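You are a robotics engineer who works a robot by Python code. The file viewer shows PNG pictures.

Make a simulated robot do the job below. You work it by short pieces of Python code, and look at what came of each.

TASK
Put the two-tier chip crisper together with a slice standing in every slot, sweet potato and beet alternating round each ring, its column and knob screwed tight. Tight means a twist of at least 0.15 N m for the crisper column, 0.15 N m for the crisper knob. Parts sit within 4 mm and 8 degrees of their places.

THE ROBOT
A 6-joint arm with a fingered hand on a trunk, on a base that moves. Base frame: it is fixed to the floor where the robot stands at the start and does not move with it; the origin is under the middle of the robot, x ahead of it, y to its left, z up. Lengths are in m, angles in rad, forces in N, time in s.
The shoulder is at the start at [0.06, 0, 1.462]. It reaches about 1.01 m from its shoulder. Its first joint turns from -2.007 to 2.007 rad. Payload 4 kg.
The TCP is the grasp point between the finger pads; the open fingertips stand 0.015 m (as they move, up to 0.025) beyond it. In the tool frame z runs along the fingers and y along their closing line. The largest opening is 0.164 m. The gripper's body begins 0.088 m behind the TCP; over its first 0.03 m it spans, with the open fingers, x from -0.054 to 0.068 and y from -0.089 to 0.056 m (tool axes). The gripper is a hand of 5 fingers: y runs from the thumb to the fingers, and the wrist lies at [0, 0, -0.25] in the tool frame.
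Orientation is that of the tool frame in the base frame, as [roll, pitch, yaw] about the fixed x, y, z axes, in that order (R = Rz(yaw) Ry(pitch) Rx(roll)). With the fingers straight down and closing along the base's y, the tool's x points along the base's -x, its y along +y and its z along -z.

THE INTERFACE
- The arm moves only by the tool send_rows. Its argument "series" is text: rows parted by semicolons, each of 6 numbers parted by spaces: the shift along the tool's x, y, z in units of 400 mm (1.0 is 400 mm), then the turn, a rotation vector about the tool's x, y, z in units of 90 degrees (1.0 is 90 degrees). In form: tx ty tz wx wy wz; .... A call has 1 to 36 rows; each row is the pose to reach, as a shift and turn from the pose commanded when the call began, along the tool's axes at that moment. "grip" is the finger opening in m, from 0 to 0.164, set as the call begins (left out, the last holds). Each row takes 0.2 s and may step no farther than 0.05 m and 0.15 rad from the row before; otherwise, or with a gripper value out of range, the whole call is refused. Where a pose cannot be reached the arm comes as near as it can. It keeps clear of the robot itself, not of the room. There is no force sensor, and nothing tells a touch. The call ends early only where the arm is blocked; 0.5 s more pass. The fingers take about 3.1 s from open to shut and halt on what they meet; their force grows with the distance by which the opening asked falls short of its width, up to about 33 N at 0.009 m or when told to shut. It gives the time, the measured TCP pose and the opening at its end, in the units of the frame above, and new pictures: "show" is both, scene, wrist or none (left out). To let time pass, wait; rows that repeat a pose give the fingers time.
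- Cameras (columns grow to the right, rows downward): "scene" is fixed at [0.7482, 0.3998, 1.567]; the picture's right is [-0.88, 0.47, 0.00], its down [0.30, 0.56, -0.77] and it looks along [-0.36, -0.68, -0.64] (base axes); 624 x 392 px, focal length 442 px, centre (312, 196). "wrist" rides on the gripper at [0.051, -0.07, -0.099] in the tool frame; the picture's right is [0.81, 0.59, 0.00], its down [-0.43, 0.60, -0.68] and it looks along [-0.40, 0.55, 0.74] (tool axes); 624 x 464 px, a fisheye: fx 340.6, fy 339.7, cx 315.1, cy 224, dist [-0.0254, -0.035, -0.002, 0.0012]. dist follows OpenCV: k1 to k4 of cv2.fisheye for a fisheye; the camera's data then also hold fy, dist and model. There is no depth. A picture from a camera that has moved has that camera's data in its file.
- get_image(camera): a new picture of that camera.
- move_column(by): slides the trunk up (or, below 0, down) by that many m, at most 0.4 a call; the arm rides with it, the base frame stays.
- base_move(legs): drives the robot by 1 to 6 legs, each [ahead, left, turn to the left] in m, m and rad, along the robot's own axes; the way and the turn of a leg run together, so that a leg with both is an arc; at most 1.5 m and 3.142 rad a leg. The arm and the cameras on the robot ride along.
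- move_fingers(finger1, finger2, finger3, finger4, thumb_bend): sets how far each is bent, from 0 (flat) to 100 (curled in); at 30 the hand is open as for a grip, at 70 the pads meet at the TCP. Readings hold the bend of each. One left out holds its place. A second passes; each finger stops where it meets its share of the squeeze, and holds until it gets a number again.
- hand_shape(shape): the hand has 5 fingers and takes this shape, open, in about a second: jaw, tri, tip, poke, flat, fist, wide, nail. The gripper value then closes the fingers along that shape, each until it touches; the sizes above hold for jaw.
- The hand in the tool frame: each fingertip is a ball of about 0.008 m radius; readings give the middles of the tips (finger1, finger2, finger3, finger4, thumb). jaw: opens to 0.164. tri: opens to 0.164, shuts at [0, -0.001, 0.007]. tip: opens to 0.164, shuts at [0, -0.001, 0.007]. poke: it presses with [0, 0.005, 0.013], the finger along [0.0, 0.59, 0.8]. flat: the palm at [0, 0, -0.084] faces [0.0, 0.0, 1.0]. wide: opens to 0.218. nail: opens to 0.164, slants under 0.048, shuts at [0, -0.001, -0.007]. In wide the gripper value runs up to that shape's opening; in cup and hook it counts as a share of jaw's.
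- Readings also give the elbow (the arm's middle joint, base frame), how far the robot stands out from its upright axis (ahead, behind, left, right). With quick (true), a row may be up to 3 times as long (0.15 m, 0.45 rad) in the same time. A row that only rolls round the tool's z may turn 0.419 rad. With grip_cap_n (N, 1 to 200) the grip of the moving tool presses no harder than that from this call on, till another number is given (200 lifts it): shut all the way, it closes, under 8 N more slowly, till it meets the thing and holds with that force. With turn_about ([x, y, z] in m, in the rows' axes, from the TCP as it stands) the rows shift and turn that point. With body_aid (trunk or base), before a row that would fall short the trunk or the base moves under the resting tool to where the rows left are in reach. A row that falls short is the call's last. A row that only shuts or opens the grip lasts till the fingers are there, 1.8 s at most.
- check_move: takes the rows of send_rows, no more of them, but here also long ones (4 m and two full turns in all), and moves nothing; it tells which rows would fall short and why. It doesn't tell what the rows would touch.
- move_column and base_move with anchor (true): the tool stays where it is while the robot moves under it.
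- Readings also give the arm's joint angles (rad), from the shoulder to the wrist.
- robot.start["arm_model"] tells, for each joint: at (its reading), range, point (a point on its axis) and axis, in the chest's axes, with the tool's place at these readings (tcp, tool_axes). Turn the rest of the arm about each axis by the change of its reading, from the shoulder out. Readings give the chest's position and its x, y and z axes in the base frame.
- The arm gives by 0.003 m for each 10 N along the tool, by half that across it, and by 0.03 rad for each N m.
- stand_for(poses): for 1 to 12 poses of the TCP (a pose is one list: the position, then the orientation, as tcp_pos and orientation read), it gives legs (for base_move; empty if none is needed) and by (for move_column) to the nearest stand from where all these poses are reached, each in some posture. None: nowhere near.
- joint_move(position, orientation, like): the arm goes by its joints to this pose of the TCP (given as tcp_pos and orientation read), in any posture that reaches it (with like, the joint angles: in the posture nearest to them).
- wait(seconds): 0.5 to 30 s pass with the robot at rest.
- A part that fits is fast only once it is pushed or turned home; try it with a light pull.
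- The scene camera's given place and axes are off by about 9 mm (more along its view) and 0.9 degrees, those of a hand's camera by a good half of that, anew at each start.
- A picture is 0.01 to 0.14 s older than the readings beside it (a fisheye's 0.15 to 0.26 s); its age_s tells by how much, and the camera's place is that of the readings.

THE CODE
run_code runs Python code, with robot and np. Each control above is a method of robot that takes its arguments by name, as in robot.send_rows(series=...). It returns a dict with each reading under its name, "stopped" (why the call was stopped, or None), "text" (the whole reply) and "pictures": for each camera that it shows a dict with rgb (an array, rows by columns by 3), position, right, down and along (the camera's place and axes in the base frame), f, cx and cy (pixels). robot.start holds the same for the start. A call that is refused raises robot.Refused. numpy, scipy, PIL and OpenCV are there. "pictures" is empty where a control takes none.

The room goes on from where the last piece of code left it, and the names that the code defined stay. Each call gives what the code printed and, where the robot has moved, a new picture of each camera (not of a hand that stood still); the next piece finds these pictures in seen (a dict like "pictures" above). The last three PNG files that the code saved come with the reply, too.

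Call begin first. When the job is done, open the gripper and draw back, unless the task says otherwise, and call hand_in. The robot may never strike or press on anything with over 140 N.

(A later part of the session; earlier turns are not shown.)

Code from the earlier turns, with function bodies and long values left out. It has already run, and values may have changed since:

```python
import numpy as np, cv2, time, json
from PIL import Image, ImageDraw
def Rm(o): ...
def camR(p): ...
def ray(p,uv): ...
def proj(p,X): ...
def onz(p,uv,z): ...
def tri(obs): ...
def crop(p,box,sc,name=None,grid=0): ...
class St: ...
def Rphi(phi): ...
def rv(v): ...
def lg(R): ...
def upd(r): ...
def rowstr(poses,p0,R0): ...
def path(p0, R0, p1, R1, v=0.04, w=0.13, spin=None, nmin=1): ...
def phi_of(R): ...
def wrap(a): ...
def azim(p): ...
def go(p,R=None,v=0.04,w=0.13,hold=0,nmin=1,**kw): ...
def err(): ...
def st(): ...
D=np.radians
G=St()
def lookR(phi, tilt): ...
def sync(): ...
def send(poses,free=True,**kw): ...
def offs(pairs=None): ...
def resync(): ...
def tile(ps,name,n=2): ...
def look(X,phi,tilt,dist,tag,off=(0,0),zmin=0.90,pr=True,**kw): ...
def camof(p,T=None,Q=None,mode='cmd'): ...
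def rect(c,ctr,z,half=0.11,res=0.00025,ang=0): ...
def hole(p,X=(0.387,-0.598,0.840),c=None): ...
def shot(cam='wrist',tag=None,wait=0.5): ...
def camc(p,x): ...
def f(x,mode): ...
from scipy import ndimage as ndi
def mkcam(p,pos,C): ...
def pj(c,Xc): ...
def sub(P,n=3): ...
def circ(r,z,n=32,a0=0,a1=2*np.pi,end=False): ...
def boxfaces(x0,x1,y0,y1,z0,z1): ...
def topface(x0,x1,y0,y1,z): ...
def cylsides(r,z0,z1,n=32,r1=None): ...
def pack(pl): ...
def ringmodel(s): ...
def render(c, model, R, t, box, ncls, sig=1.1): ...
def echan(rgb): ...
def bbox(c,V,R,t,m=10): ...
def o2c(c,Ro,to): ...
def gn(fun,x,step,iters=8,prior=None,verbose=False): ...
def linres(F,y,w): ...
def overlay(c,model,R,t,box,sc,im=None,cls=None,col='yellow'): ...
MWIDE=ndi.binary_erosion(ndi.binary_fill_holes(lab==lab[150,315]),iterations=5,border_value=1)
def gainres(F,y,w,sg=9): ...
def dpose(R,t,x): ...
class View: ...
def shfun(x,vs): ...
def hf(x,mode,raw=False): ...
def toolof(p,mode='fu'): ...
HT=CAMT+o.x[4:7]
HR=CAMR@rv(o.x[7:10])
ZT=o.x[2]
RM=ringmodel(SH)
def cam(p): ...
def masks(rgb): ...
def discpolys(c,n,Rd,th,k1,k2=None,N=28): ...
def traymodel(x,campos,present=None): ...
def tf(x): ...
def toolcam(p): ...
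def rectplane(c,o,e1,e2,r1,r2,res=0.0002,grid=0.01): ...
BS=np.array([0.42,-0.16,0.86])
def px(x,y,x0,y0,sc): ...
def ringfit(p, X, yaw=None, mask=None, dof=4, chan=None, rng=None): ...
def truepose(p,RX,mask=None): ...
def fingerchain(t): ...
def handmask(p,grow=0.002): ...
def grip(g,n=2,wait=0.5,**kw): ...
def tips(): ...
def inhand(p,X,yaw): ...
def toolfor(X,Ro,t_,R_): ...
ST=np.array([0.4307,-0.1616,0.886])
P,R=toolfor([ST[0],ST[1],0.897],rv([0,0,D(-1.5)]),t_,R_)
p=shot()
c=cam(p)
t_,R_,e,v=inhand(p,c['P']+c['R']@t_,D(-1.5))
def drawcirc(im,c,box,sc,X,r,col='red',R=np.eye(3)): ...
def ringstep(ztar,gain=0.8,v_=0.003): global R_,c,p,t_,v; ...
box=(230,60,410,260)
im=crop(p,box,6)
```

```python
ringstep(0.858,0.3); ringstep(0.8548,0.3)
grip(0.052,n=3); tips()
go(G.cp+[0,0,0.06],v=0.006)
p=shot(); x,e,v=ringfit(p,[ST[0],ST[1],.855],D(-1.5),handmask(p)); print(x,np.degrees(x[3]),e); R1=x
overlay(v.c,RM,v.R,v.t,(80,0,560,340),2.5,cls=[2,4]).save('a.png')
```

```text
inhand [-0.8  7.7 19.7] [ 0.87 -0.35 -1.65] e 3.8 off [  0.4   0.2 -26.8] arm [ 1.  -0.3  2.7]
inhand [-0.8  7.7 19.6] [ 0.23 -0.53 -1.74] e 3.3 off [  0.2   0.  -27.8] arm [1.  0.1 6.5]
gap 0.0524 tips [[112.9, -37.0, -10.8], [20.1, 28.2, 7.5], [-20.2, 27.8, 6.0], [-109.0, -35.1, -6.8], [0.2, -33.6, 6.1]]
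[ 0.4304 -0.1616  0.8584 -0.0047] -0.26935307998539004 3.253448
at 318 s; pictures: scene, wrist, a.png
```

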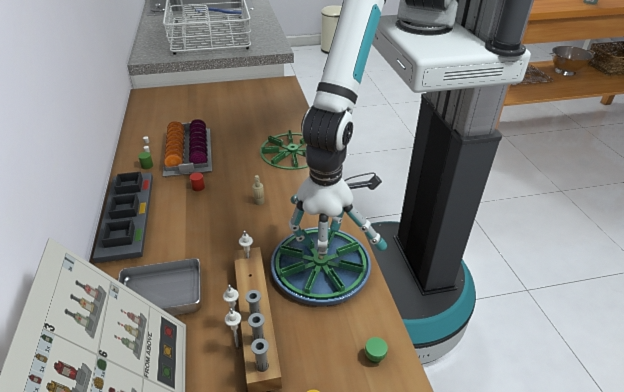

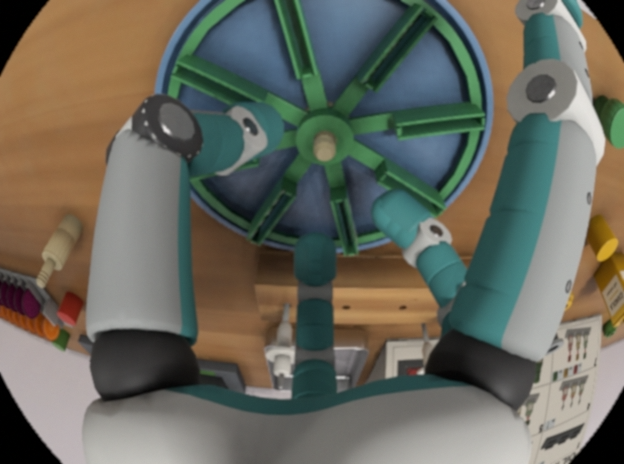

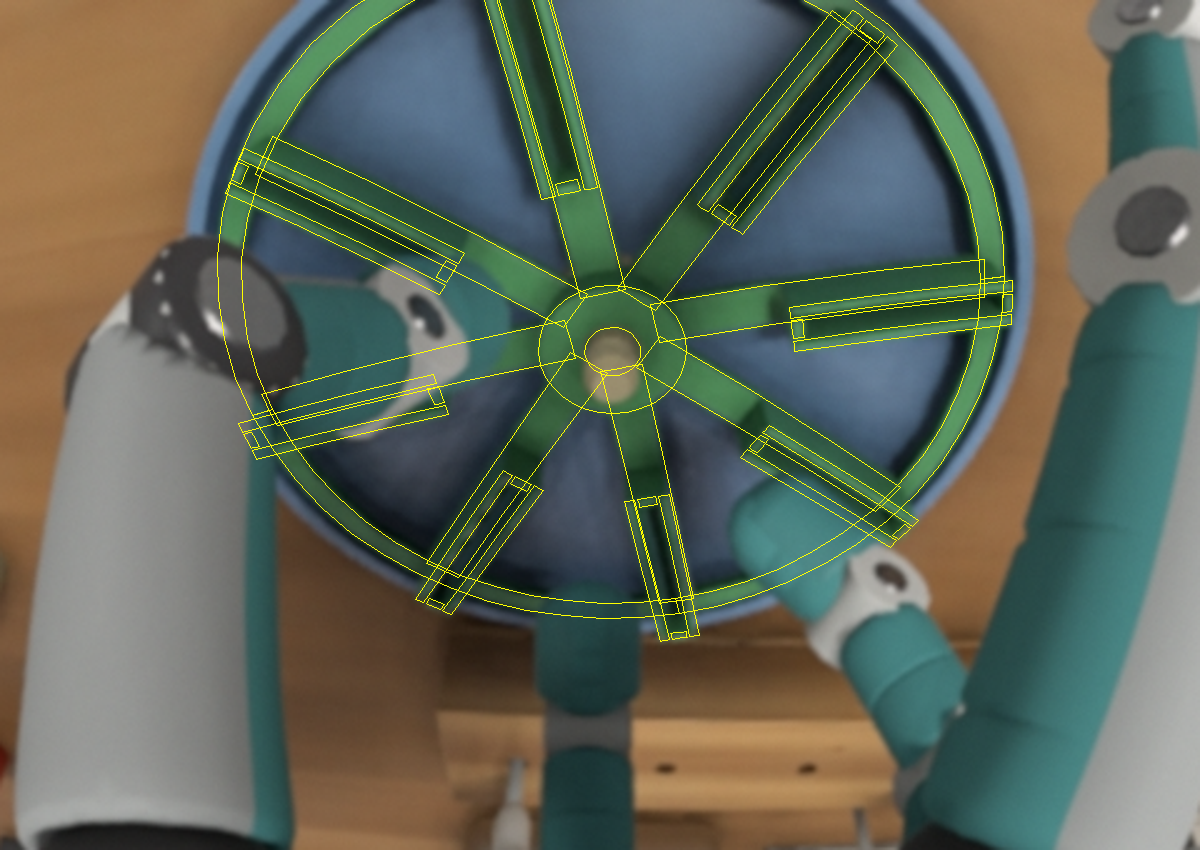

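```python
def tex(c,ctr,z,half=0.035):
    im=rect(c,ctr,z,half,0.0005).astype(float); g=np.log(im.sum(-1)+1); return ndi.gaussian_filter(g,1.5)-ndi.gaussian_filter(g,7)
def vis(p,X,h=.045):
    uv=proj(cam(p),np.array(X)+np.array([[h,h,0],[h,-h,0],[-h,h,0],[-h,-h,0]])); uv=uv.round().astype(int)
    return all(0<=u<624 and 0<=w<464 and MWIDE[w,u] for u,w in uv)
names=['k%d'%i for i in range(1,16)]+['n0','n1','n2','n3','t1','t2','t3','t4']
for ctr in[(0.43,-0.60),(0.38,-0.72),(0.36,-0.48),(0.42,-0.66)]:
    ks=[k for k in names if vis(G.pics[k],[*ctr,.84],.035)]; out=[]
    for z in np.arange(0.830,0.847,0.002):
        Ts=np.array([tex(cam(G.pics[k]),ctr,z).ravel() for k in ks]); C=np.corrcoef(Ts); out.append(round((C.sum()-len(ks))/(len(ks)*(len(ks)-1)),3))
    print(ctr,ks,out)
crop(G.pics['k11'],(250,200,450,330),6,'a.png',20)
```

```text
(0.43, -0.6) ['k1', 'k2', 'k3', 'k4', 'k5', 'k6', 'k7', 'k8', 'k9', 'k10', 'k11', 'k12', 'k13', 'k14', 'k15', 'n0'] [np.float64(0.055), np.float64(0.084), np.float64(0.138), np.float64(0.222), np.float64(0.33), np.float64(0.378), np.float64(0.312), np.float64(0.191), np.float64(0.085)]
(0.38, -0.72) ['k4', 'k5', 'k8', 'k9', 'k12', 'k13', 'n3'] [np.float64(0.102), np.float64(0.109), np.float64(0.151), np.float64(0.218), np.float64(0.295), np.float64(0.346), np.float64(0.35), np.float64(0.301), np.float64(0.223)]
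(0.36, -0.48) ['k1', 'k2', 'k3', 'k10', 'k11', 'k12', 'k14', 'n1'] [np.float64(0.038), np.float64(0.045), np.float64(0.078), np.float64(0.164), np.float64(0.287), np.float64(0.394), np.float64(0.433), np.float64(0.402), np.float64(0.317)]
(0.42, -0.66) ['k1', 'k2', 'k3', 'k4', 'k5', 'k6', 'k7', 'k8', 'k9', 'k10', 'k11', 'k12', 'k13', 'k14', 'k15', 'n0'] [np.float64(0.114), np.float64(0.128), np.float64(0.157), np.float64(0.207), np.float64(0.266), np.float64(0.281), np.float64(0.237), np.float64(0.177), np.float64(0.142)]
at 318 s; pictures: a.png
```

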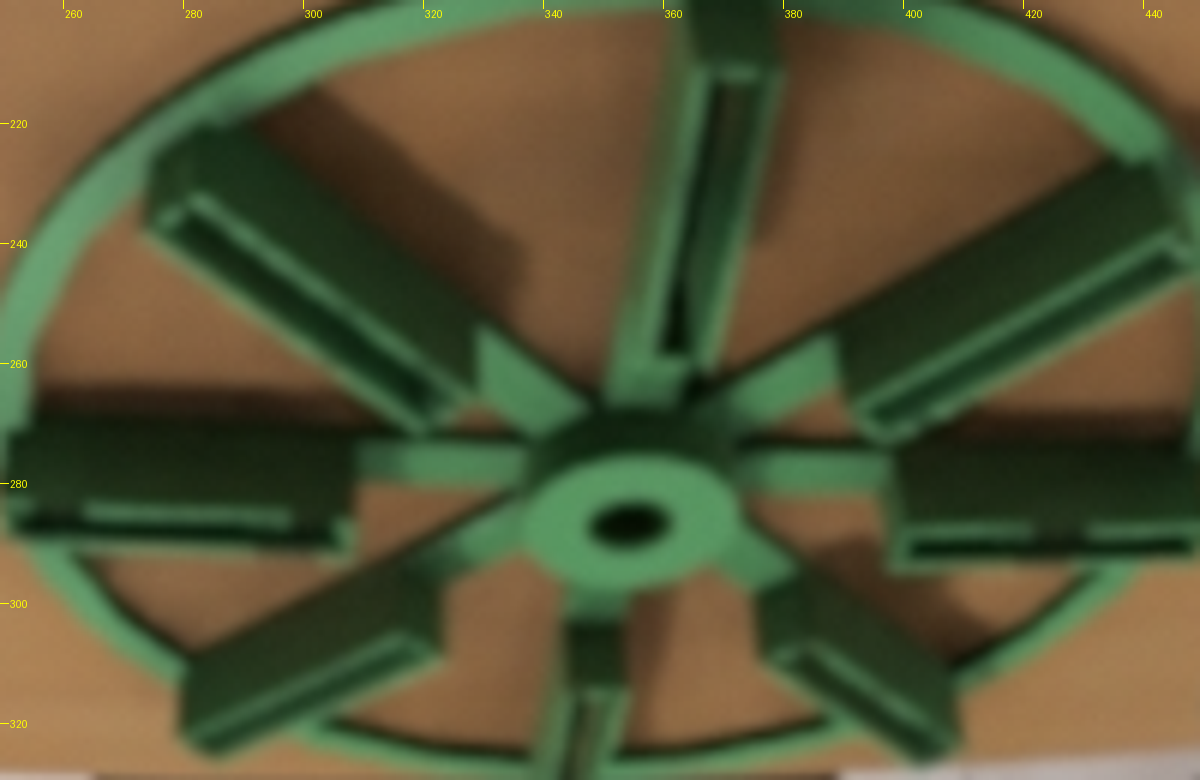

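```python
go([0.41,-0.17,1.0],D(80),v=0.02); upd(robot.hand_shape(shape='wide'))
a=look(BS,D(110),0,0.2,'s5',off=(0,0.1),zmin=0.97,v=0.02)
b=look(BS,D(170),0,0.2,'s6',off=(0,-0.2),zmin=0.985,v=0.02)
c_=look(BS,D(40),0,0.2,'s7',off=(0,0.1),zmin=0.97,v=0.02)
for k in['s5','s6','s7']:
    x,e,v=ringfit(G.pics[k],R1[:3],R1[3]); c=cam(G.pics[k]); v.fit(RM); print(k,x,e,c['position']+camR(c)@v.t,np.degrees(lg(camR(c)@v.R)))
ims=[]
for k in['s5','s6','s7']:
    c=cam(G.pics[k]); u=proj(c,ST-[0,0,.018])[0].astype(int); box=(u[0]-45,u[1]-45,u[0]+45,u[1]+45); im=crop(c,box,7,grid=10)
    drawcirc(im,c,box,7,ST,.0042); drawcirc(im,c,box,7,ST-[0,0,.031],.016); drawcirc(im,c,box,7,R1[:3]+[0,0,.0129],.0164,'yellow'); ims.append(im)
tile(ims,'a.png'); crop(a,(170,130,470,350),4,'b.png')
```

```text
s5 d 0.323 e [-0.7  0.8  0.8] [ 0.41 -0.03  0.03] cam [ 1.2  0.2 -0.3] [ 0.26  0.13 -0.06] [-0.69  0.6   0.    2.04  0.01  0.5  -1.52]
s6 d 0.269 e [-1.   1.2  0.1] [ 0.27 -0.14  0.13] cam [ 0.9  1.6 -0.2] [ 0.24 -0.2   0.19] [-0.81  0.79  0.    1.6   0.    0.74 -2.44]
s7 d 0.323 e [-1.5  0.9  0.4] [ 0.1  -0.11 -0.11] cam [-0.1  1.3 -0.4] [ 0.05 -0.06 -0.1 ] [-1.08  0.58  0.    2.08  0.    0.48  0.12]
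s5 [ 0.4304 -0.1622  0.8593 -0.0088] 4.26868 [ 0.4304 -0.1623  0.8594] [-0.092  -0.0064 -0.5179]
s6 [ 0.4307 -0.1612  0.8593 -0.0074] 3.760166 [ 0.4307 -0.1612  0.8593] [-0.     -0.     -0.4242]
s7 [ 0.4306 -0.1611  0.8579 -0.007 ] 3.2669656 [ 0.4303 -0.1611  0.8582] [-0.0394  0.1938 -0.4015]
at 331 s; pictures: scene, wrist, a.png, b.png
```

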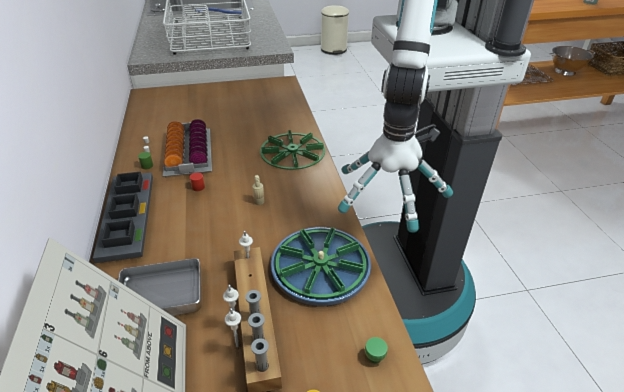

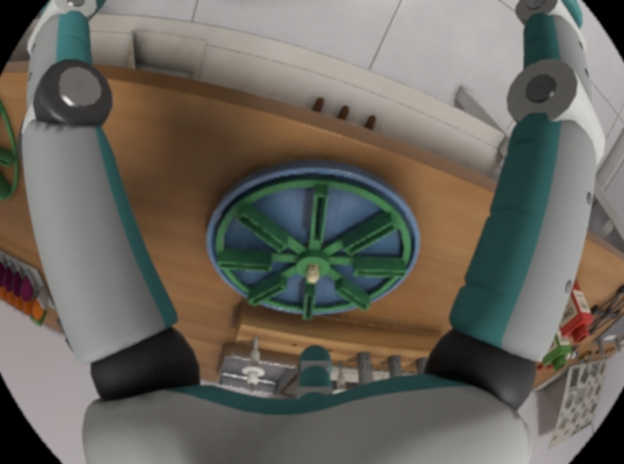

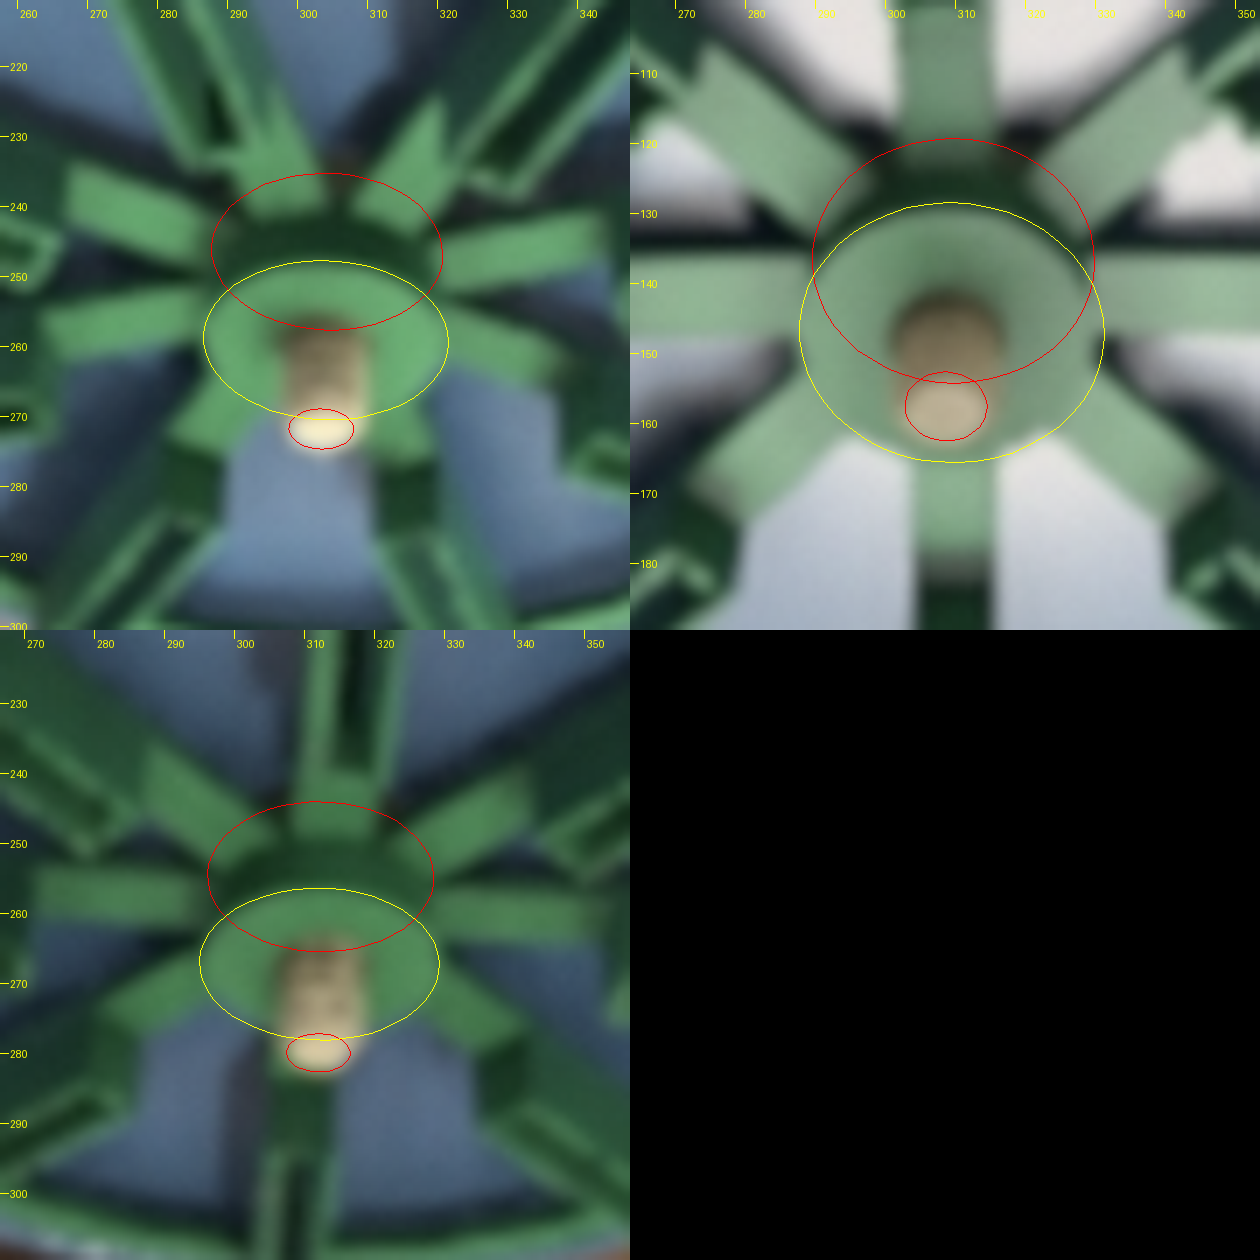

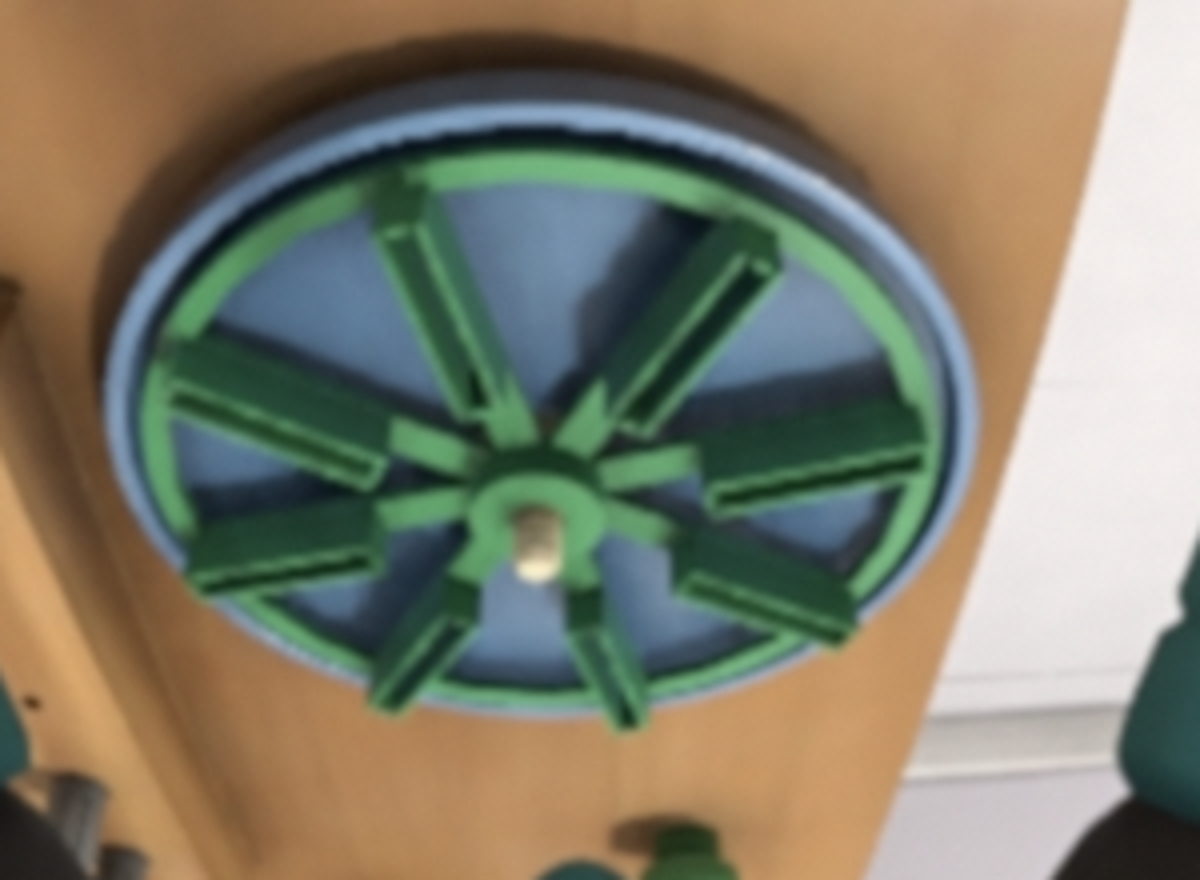

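```python
R1=np.array([0.4306,-0.1615,0.8587,-0.007])
go([0.40,-0.38,1.02],D(40))
CL=np.array([0.468,-0.42,0.88])
a=look(CL,D(20),0,0.2,'c1',off=(0,0.0),zmin=0.945,v=0.02)
b=look(CL,D(110),0,0.2,'c2',off=(0,0.0),zmin=0.945,v=0.02)
c_=look(CL,D(-70),0,0.2,'c3',off=(0,0.0),zmin=0.965,v=0.02)
tile([crop(p,(275,170,355,300),6,grid=10) for p in(a,b,c_)],'a.png',3)
```

```text
c1 d 0.227 e [-1.2 -1.3  0.1] [ 0.27 -0.06 -0.28] cam [-0.3 -1.2 -0.7] [ 0.24 -0.1  -0.25] [-0.48  0.66  0.    2.04  0.01  0.44 -0.14]
c2 d 0.227 e [0.1 0.6 1.7] [ 0.11 -0.2   0.14] cam [ 0.5 -0.8  1.5] [ 0.01 -0.1   0.11] [-0.3   0.72  0.    1.91  0.    0.51 -1.9 ]
c3 d 0.254 e [-0.4 -0.8  1.1] [-0.13 -0.23 -0.12] cam [-0.4 -0.1 -0.8] [ 0.09 -0.36 -0.1 ] [-0.56  0.79  0.    1.69 -0.    0.66  1.52]
at 345 s; pictures: scene, wrist, a.png
```

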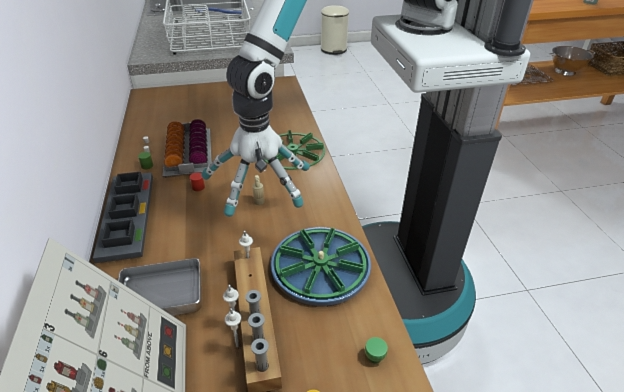

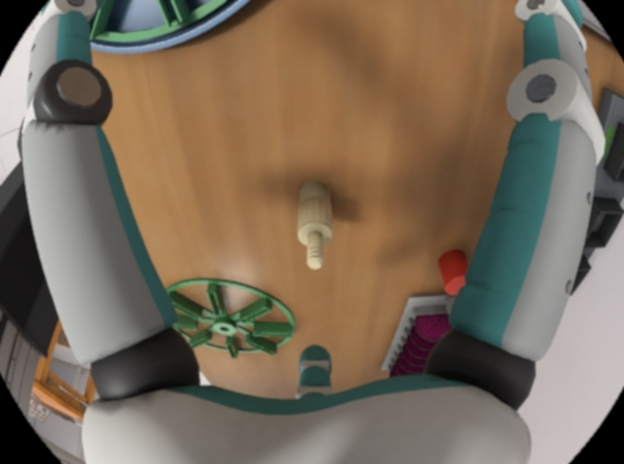

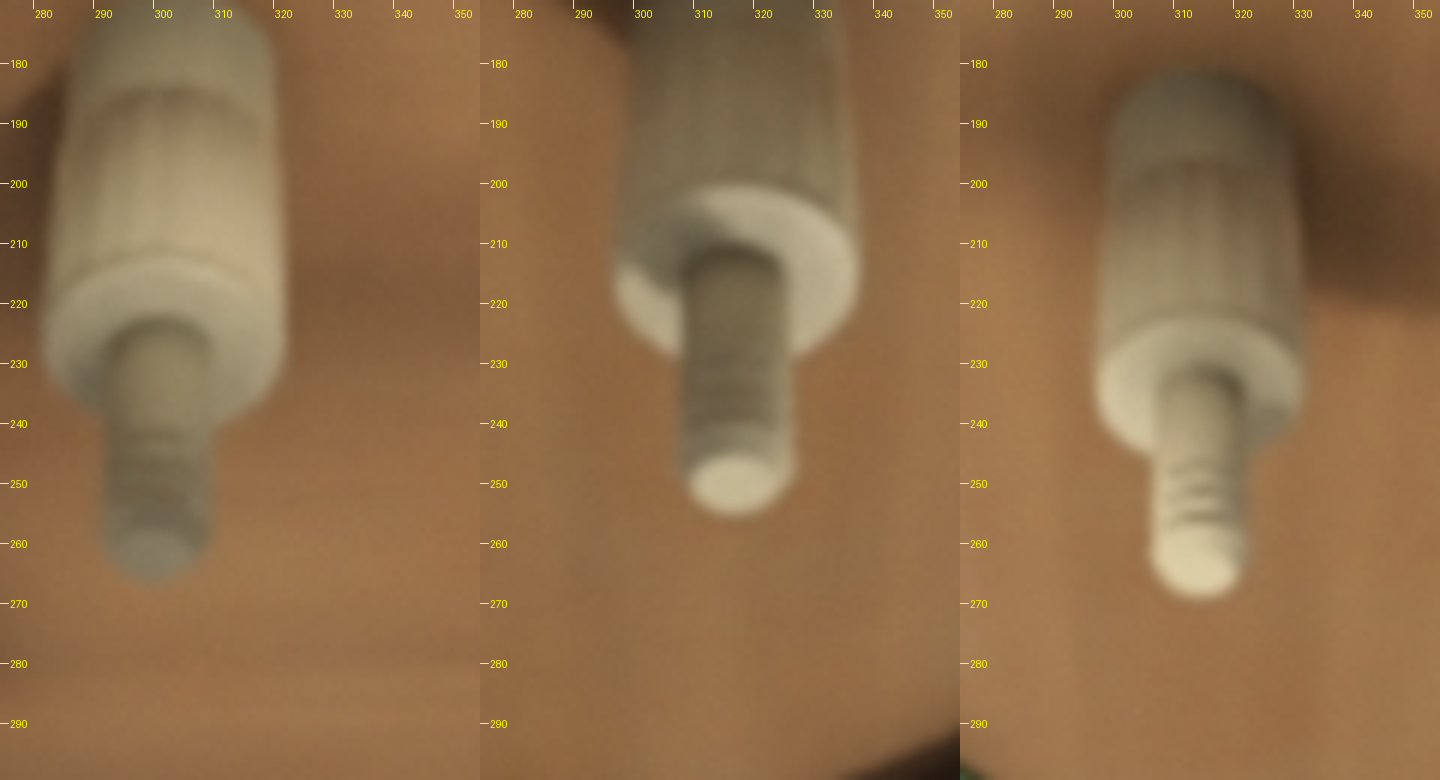

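```python
CV=[cam(G.pics[k]) for k in['c1','c2','c3']]
top=[px(155,557,275,170,6),px(735-480,485,275,170,6),px(1199-960,572,275,170,6)]
sho=[px(164,346,275,170,6),px(737-480,274,275,170,6),px(1200-960,389,275,170,6)]
Xt,e=tri(list(zip(CV,top))); print(Xt,e); Xs,e=tri(list(zip(CV,sho))); print(Xs,e)
for c,w1,w2 in zip(CV,[246,244,208],[112,114,96]):
    print(w1/6/340.6*np.linalg.norm(Xs-c['position']),w2/6/340.6*np.linalg.norm(Xt-[0,0,.004]-c['position']))
CX=(Xt+Xs)/2
ims=[]
for c in CV:
    box=(275,145,355,280); im=crop(c,box,6)
    for z,r_ in[(ZT,.012),(Xs[2],.012),(Xt[2],.0042),(ZT+.022,.012)]: drawcirc(im,c,box,6,[CX[0],CX[1],z],r_)
    ims.append(im)
tile(ims,'a.png',3)
```

```text
[ 0.4648 -0.4288  0.9207] [[1.7, -0.3], [-0.1, -1.2], [-0.0, 1.2]]
[ 0.4647 -0.4288  0.8905] [[1.4, -0.3], [-0.3, -0.9], [-0.1, 1.0]]
0.026698661477507678 0.011161126846989482
0.025900060468974282 0.011052580450567942
0.025985097121800724 0.011155220157676168
at 345 s; pictures: a.png
```

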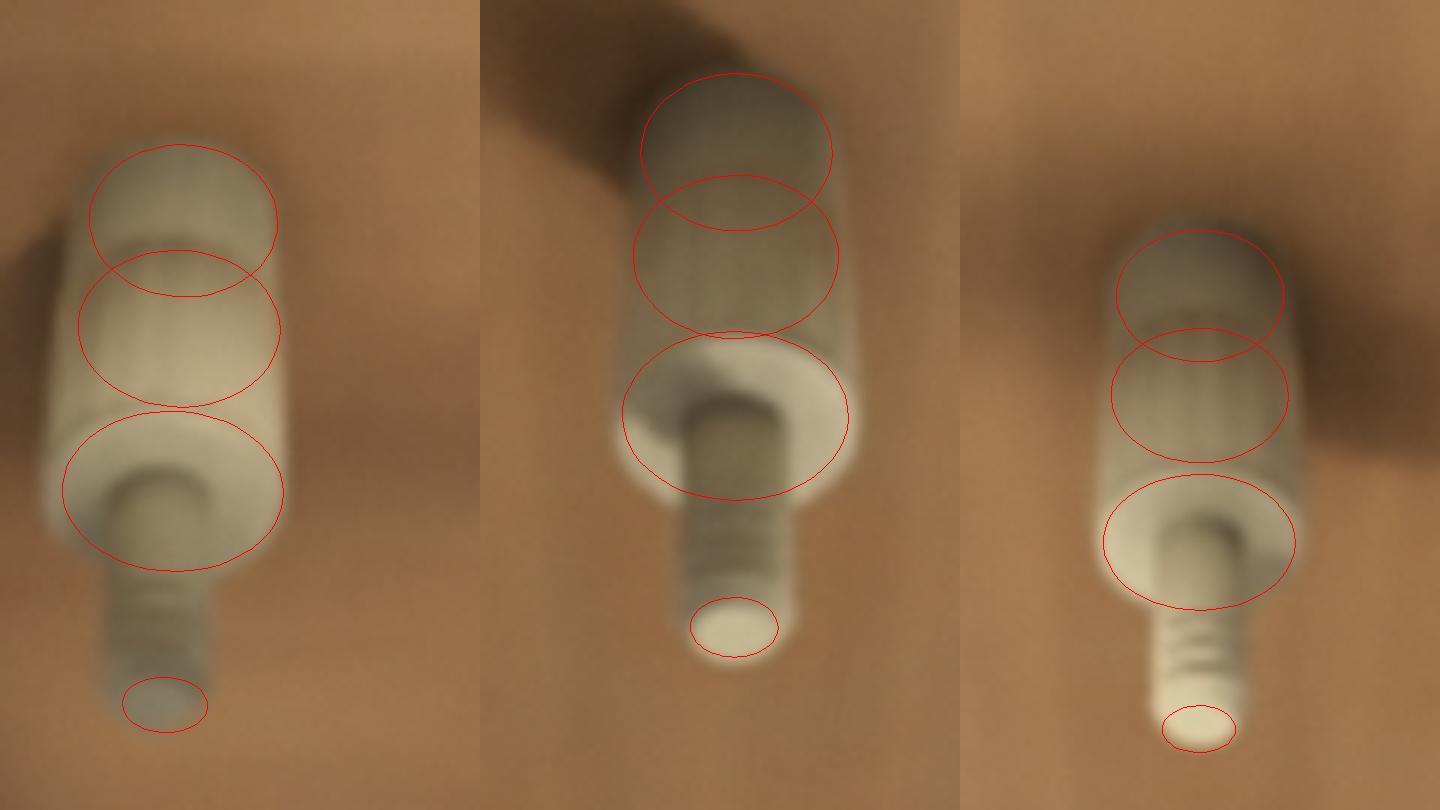

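```python
CX=np.array([0.4647,-0.4288,ZT])
go([CX[0],CX[1],0.99],D(100))
upd(robot.hand_shape(shape='jaw')); grip(0.040); tips()
go([CX[0],CX[1],0.95],v=0.01); go([CX[0],CX[1],0.935],v=0.005)
p=shot(); c=cam(p)
def drawtips(im,p,box,sc,col='yellow'):
    d=ImageDraw.Draw(im); tc=mkcam(p,HT,HR)
    for t in p['tips']:
        u=(proj(tc,t)[0]-box[:2]+.5)*sc; r_=340.6*.008/np.linalg.norm(t-HT)*sc; d.ellipse([u[0]-r_,u[1]-r_,u[0]+r_,u[1]+r_],outline=col)
box=(210,70,430,300); im=crop(c,box,5); drawtips(im,p,box,5)
for z,r_ in[(ZT,.013),(ZT+.0502,.013),(ZT+.0804,.0042)]: drawcirc(im,c,box,5,[CX[0],CX[1],z],r_)
im.save('a.png'); print(c['P']); st()
```

```text
gap 0.0394 tips [[26.8, -9.9, 7.0], [16.6, 22.8, 7.3], [-16.2, 23.0, 6.3], [-25.6, -9.0, 5.6], [-0.3, -28.5, 7.6]]
[ 0.4643 -0.43    0.9354]
t 357.1 p [ 0.4636 -0.4302  0.9367] phi 99.9 e_mm [-1.1 -1.4  1.7] e_deg [-0.01 -0.12 -0.05] gap 0.0394 q [-0.4   0.78  0.    1.84  0.    0.52 -1.62]
at 357 s; pictures: scene, wrist, a.png
```

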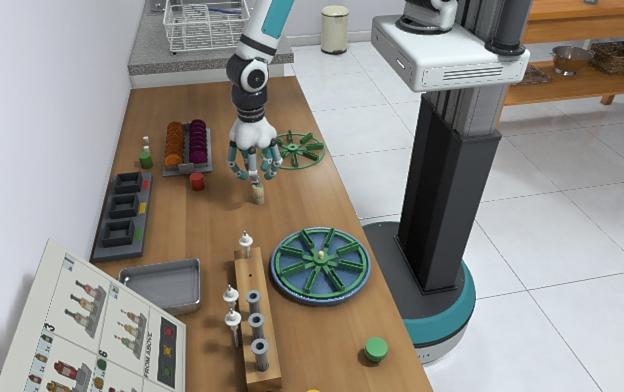

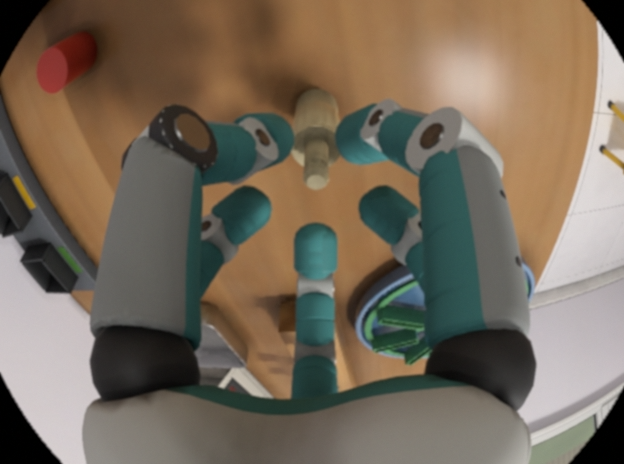

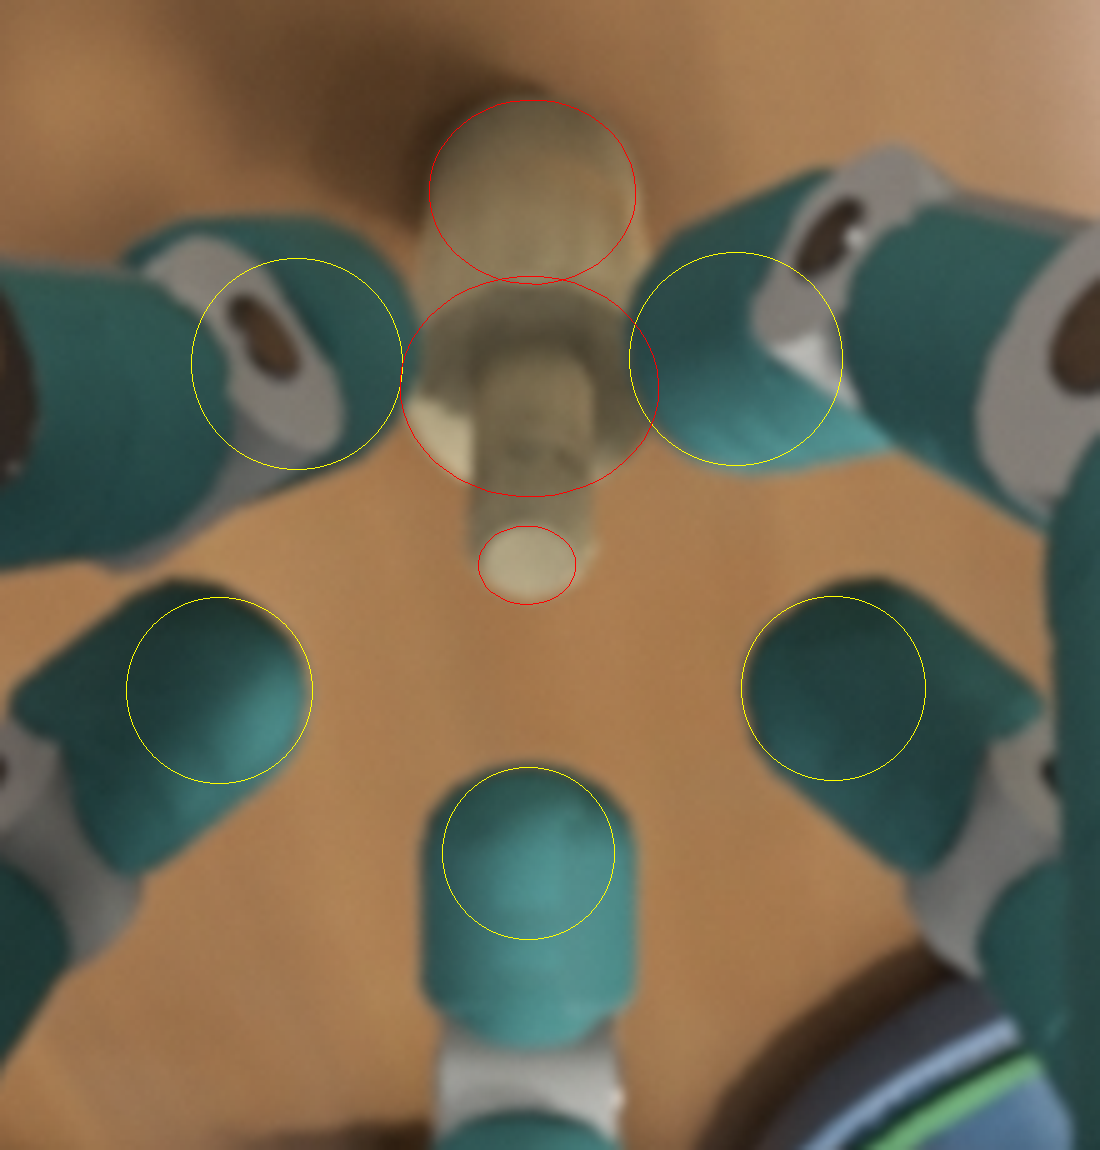

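```python
def servo(X,n=2,v_=0.004,tol=0.0006,gain=0.8):
    X=np.array(X,float)
    for i in range(n):
        p=shot(); d=X-cam(p)['P']
        if np.abs(d).max()<tol: return p
        go(G.cp+d*gain,v=v_)
    return shot()
go([CX[0]+.0003,CX[1]+.001,0.8855],v=0.005)
p=servo([CX[0],CX[1],0.8853]); print(cam(p)['P'])
grip(0.031,n=2,grip_cap_n=12); tips()
grip(0.0,n=3,grip_cap_n=12); tips()
p=shot(); c=cam(p); box=(210,70,430,330); im=crop(c,box,4.5); drawtips(im,p,box,4.5)
for z,r_ in[(ZT,.013),(ZT+.0502,.013),(ZT+.0804,.0042)]: drawcirc(im,c,box,4.5,[CX[0],CX[1],z],r_)
im.save('a.png'); print(c['P']); st()
```

```text
[ 0.466  -0.4293  0.886 ]
gap 0.0294 tips [[23.1, -7.9, 6.4], [14.1, 19.0, 8.2], [-13.4, 17.9, 6.8], [-21.7, -6.9, 7.0], [0.4, -24.7, 6.9]]
gap 0.0195 tips [[17.3, -5.2, 6.2], [11.3, 14.6, 5.9], [-10.8, 14.9, 6.6], [-17.1, -5.8, 7.3], [0.9, -17.0, 6.7]]
[ 0.466  -0.4293  0.8859]
t 365.9 p [ 0.4651 -0.4294  0.886 ] phi 99.9 e_mm [ 1.7 -0.1  0.4] e_deg [-0.01 -0.12 -0.05] gap 0.0195 q [-0.4   0.89  0.    1.79  0.    0.45 -1.61]
at 366 s; pictures: scene, wrist, a.png
```

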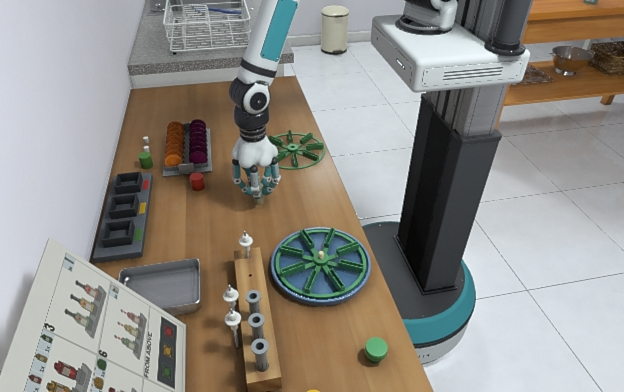

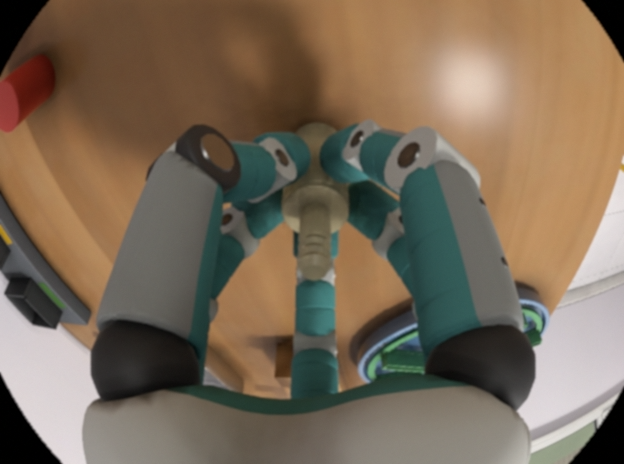

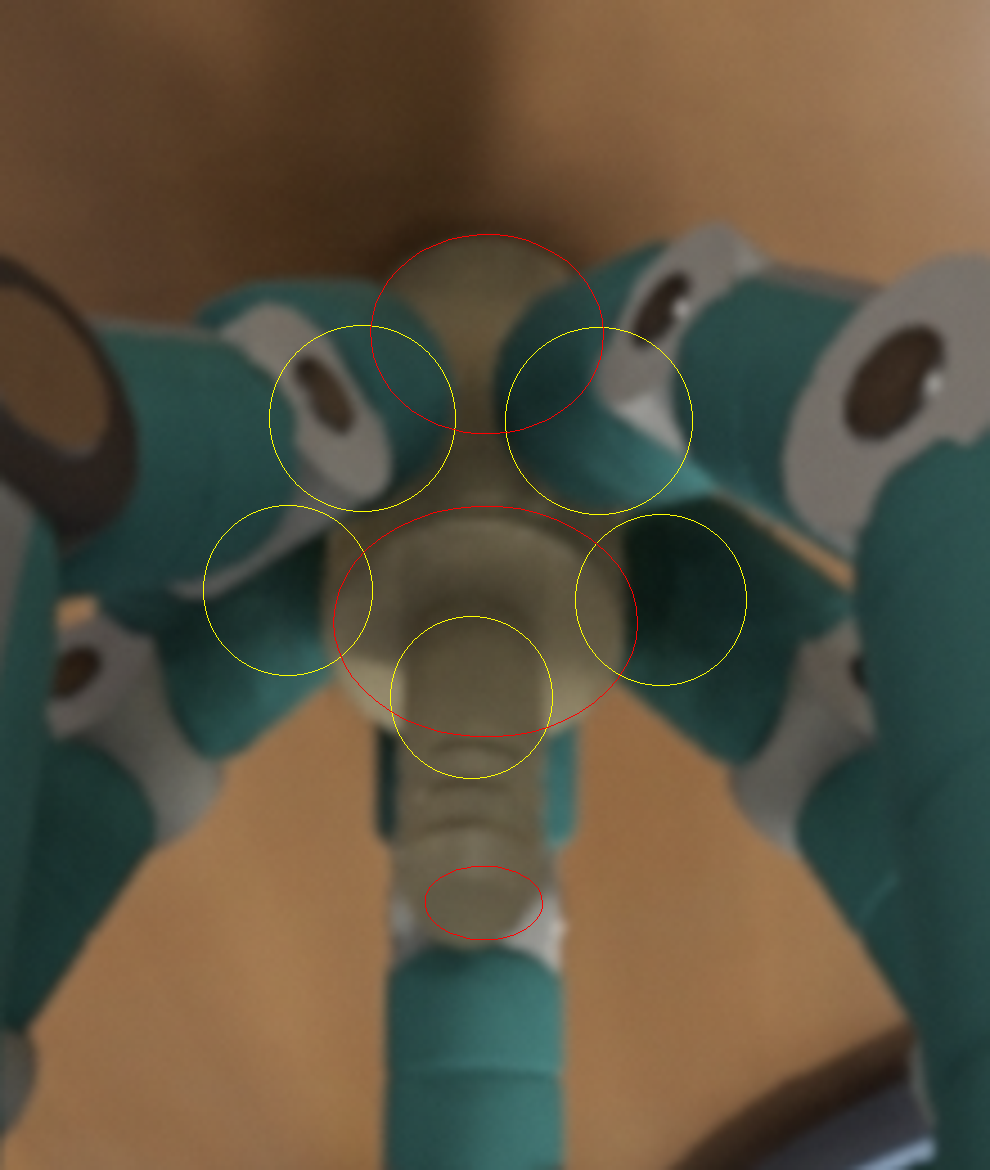

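```python
go(G.cp+[0,0,0.02],v=0.005); go([G.cp[0],G.cp[1],1.0],v=0.02)
al=np.degrees(azim(ST)); print(al)
go([ST[0],ST[1],1.0],D(al+160),v=0.025,w=0.1)
go([ST[0],ST[1],0.96],v=0.01); go([ST[0],ST[1],0.948],v=0.004)
p=shot(); c=cam(p); tc=mkcam(p,HT,HR); box=(250,90,380,300); im=crop(c,box,6,grid=10)
for z,r_ in[(.0456,.013),(-.0046,.013),(-.0348,.0042)]: drawcirc(im,tc,box,6,[0,0,z],r_)
drawcirc(im,c,box,6,ST,.0042,'yellow'); drawcirc(im,c,box,6,R1[:3]+[0,0,.0129],.0164,'yellow')
im.save('a.png'); x,e,v=ringfit(p,R1[:3],R1[3],handmask(p)); print(x,e,c['P']); st(); tips()
```

```text
35.46164001143021
[ 0.4306 -0.1618  0.8585 -0.0068] 3.4426854 [ 0.4316 -0.1619  0.949 ]
t 376.1 p [ 0.431  -0.1626  0.9494] phi -164.7 e_mm [ 0.3 -1.   1.4] e_deg [ 0.33 -0.12 -0.12] gap 0.0198 q [-0.88  0.87  0.    1.59  0.    0.68 -2.8 ]
gap 0.0198 tips [[16.5, -4.6, 5.8], [11.3, 14.6, 5.9], [-10.8, 14.9, 6.6], [-17.7, -5.6, 6.9], [0.9, -17.0, 6.7]]
at 376 s; pictures: scene, wrist, a.png
```

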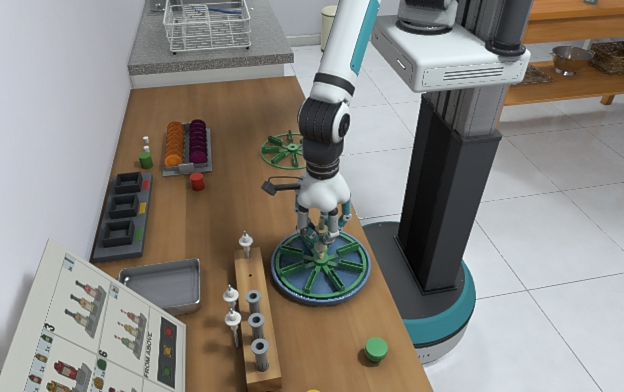

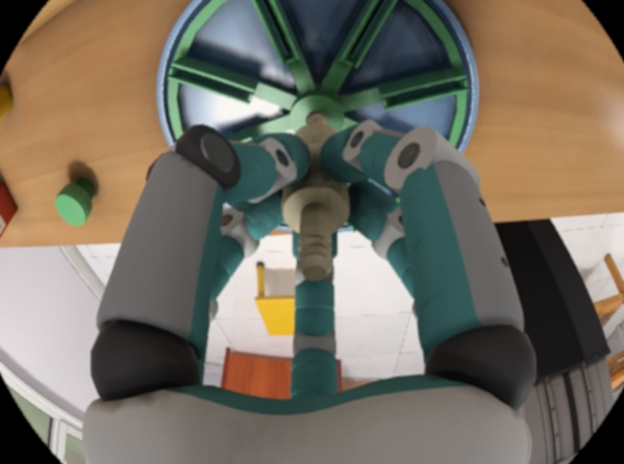

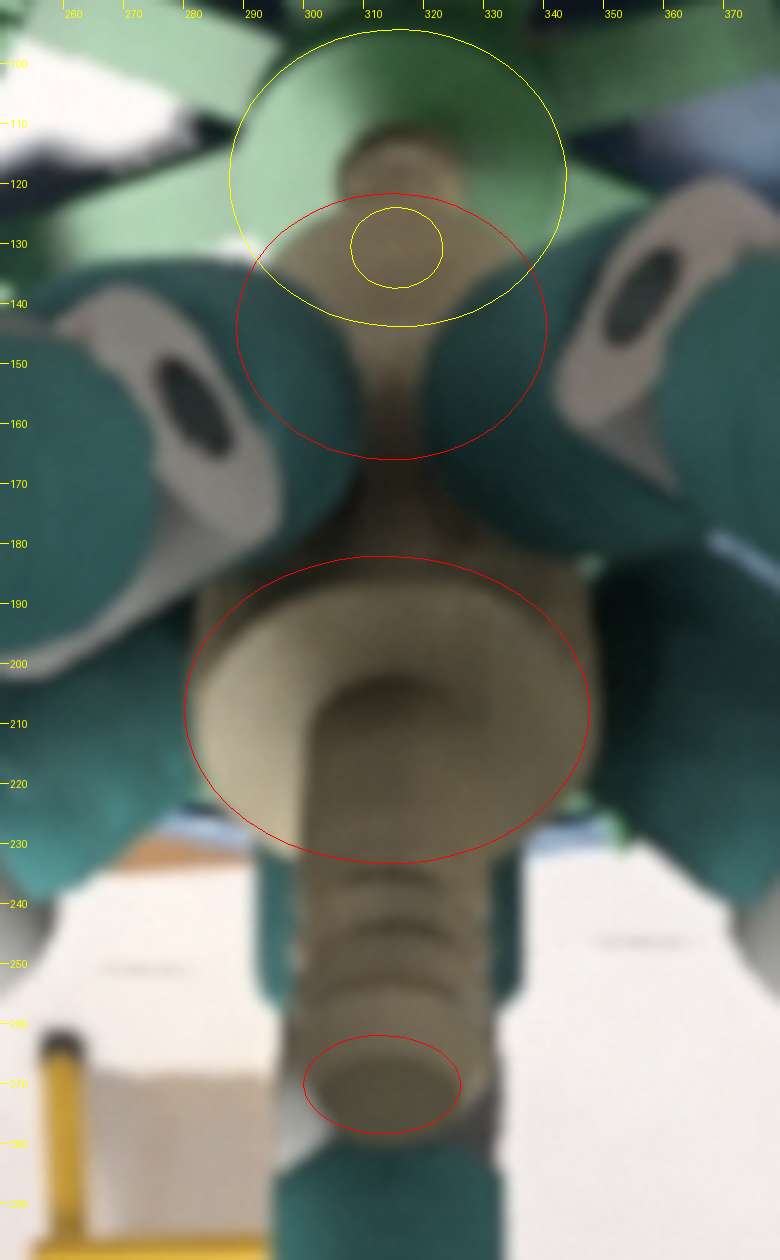

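```python
OFF=np.array([0,0.0008,0.0456])
def colstep(dz,gain=0.7,v_=0.002):
    global p,c
    X=c['P']+c['R']@OFF; d=np.r_[(ST[:2]-X[:2])*gain,dz]
    go(G.cp+d,v=v_); p=shot(); c=cam(p); X=c['P']+c['R']@OFF
    print('bottom-stud',((X-ST)*1000).round(1),'arm',((c['P']-G.cp)*1000).round(1),'tipz',(p['tips'][:,2].mean()*1000).round(1))
for dz in(-.008,-.005,-.002,-.003,-.003,-.003): colstep(dz)
box=(250,90,380,300); im=crop(c,box,6,grid=10)
for z,r_ in[(.0456,.013),(-.0046,.013),(-.0348,.0042)]: drawcirc(im,tc,box,6,[0,0,z],r_)
drawcirc(im,c,box,6,R1[:3]+[0,0,.0129],.0164,'yellow'); im.save('a.png')
```

```text
bottom-stud [-0.6  0.   8.4] arm [ 0.2 -0.2  0. ] tipz 6.4
bottom-stud [-0.1  0.1  4.4] arm [ 0.3 -0.1  1. ] tipz 6.4
bottom-stud [ 0.6 -0.   1.5] arm [ 1.  -0.2  0.1] tipz 6.2
bottom-stud [ 0.3 -0.  -1.4] arm [ 1.1 -0.1  0.2] tipz 6.2
bottom-stud [-1.4  1.5 -2.7] arm [-0.4  1.4  1.9] tipz 6.2
bottom-stud [-1.3  1.4 -3.1] arm [-1.2  2.3  4.5] tipz 6.2
at 384 s; pictures: scene, wrist, a.png
```

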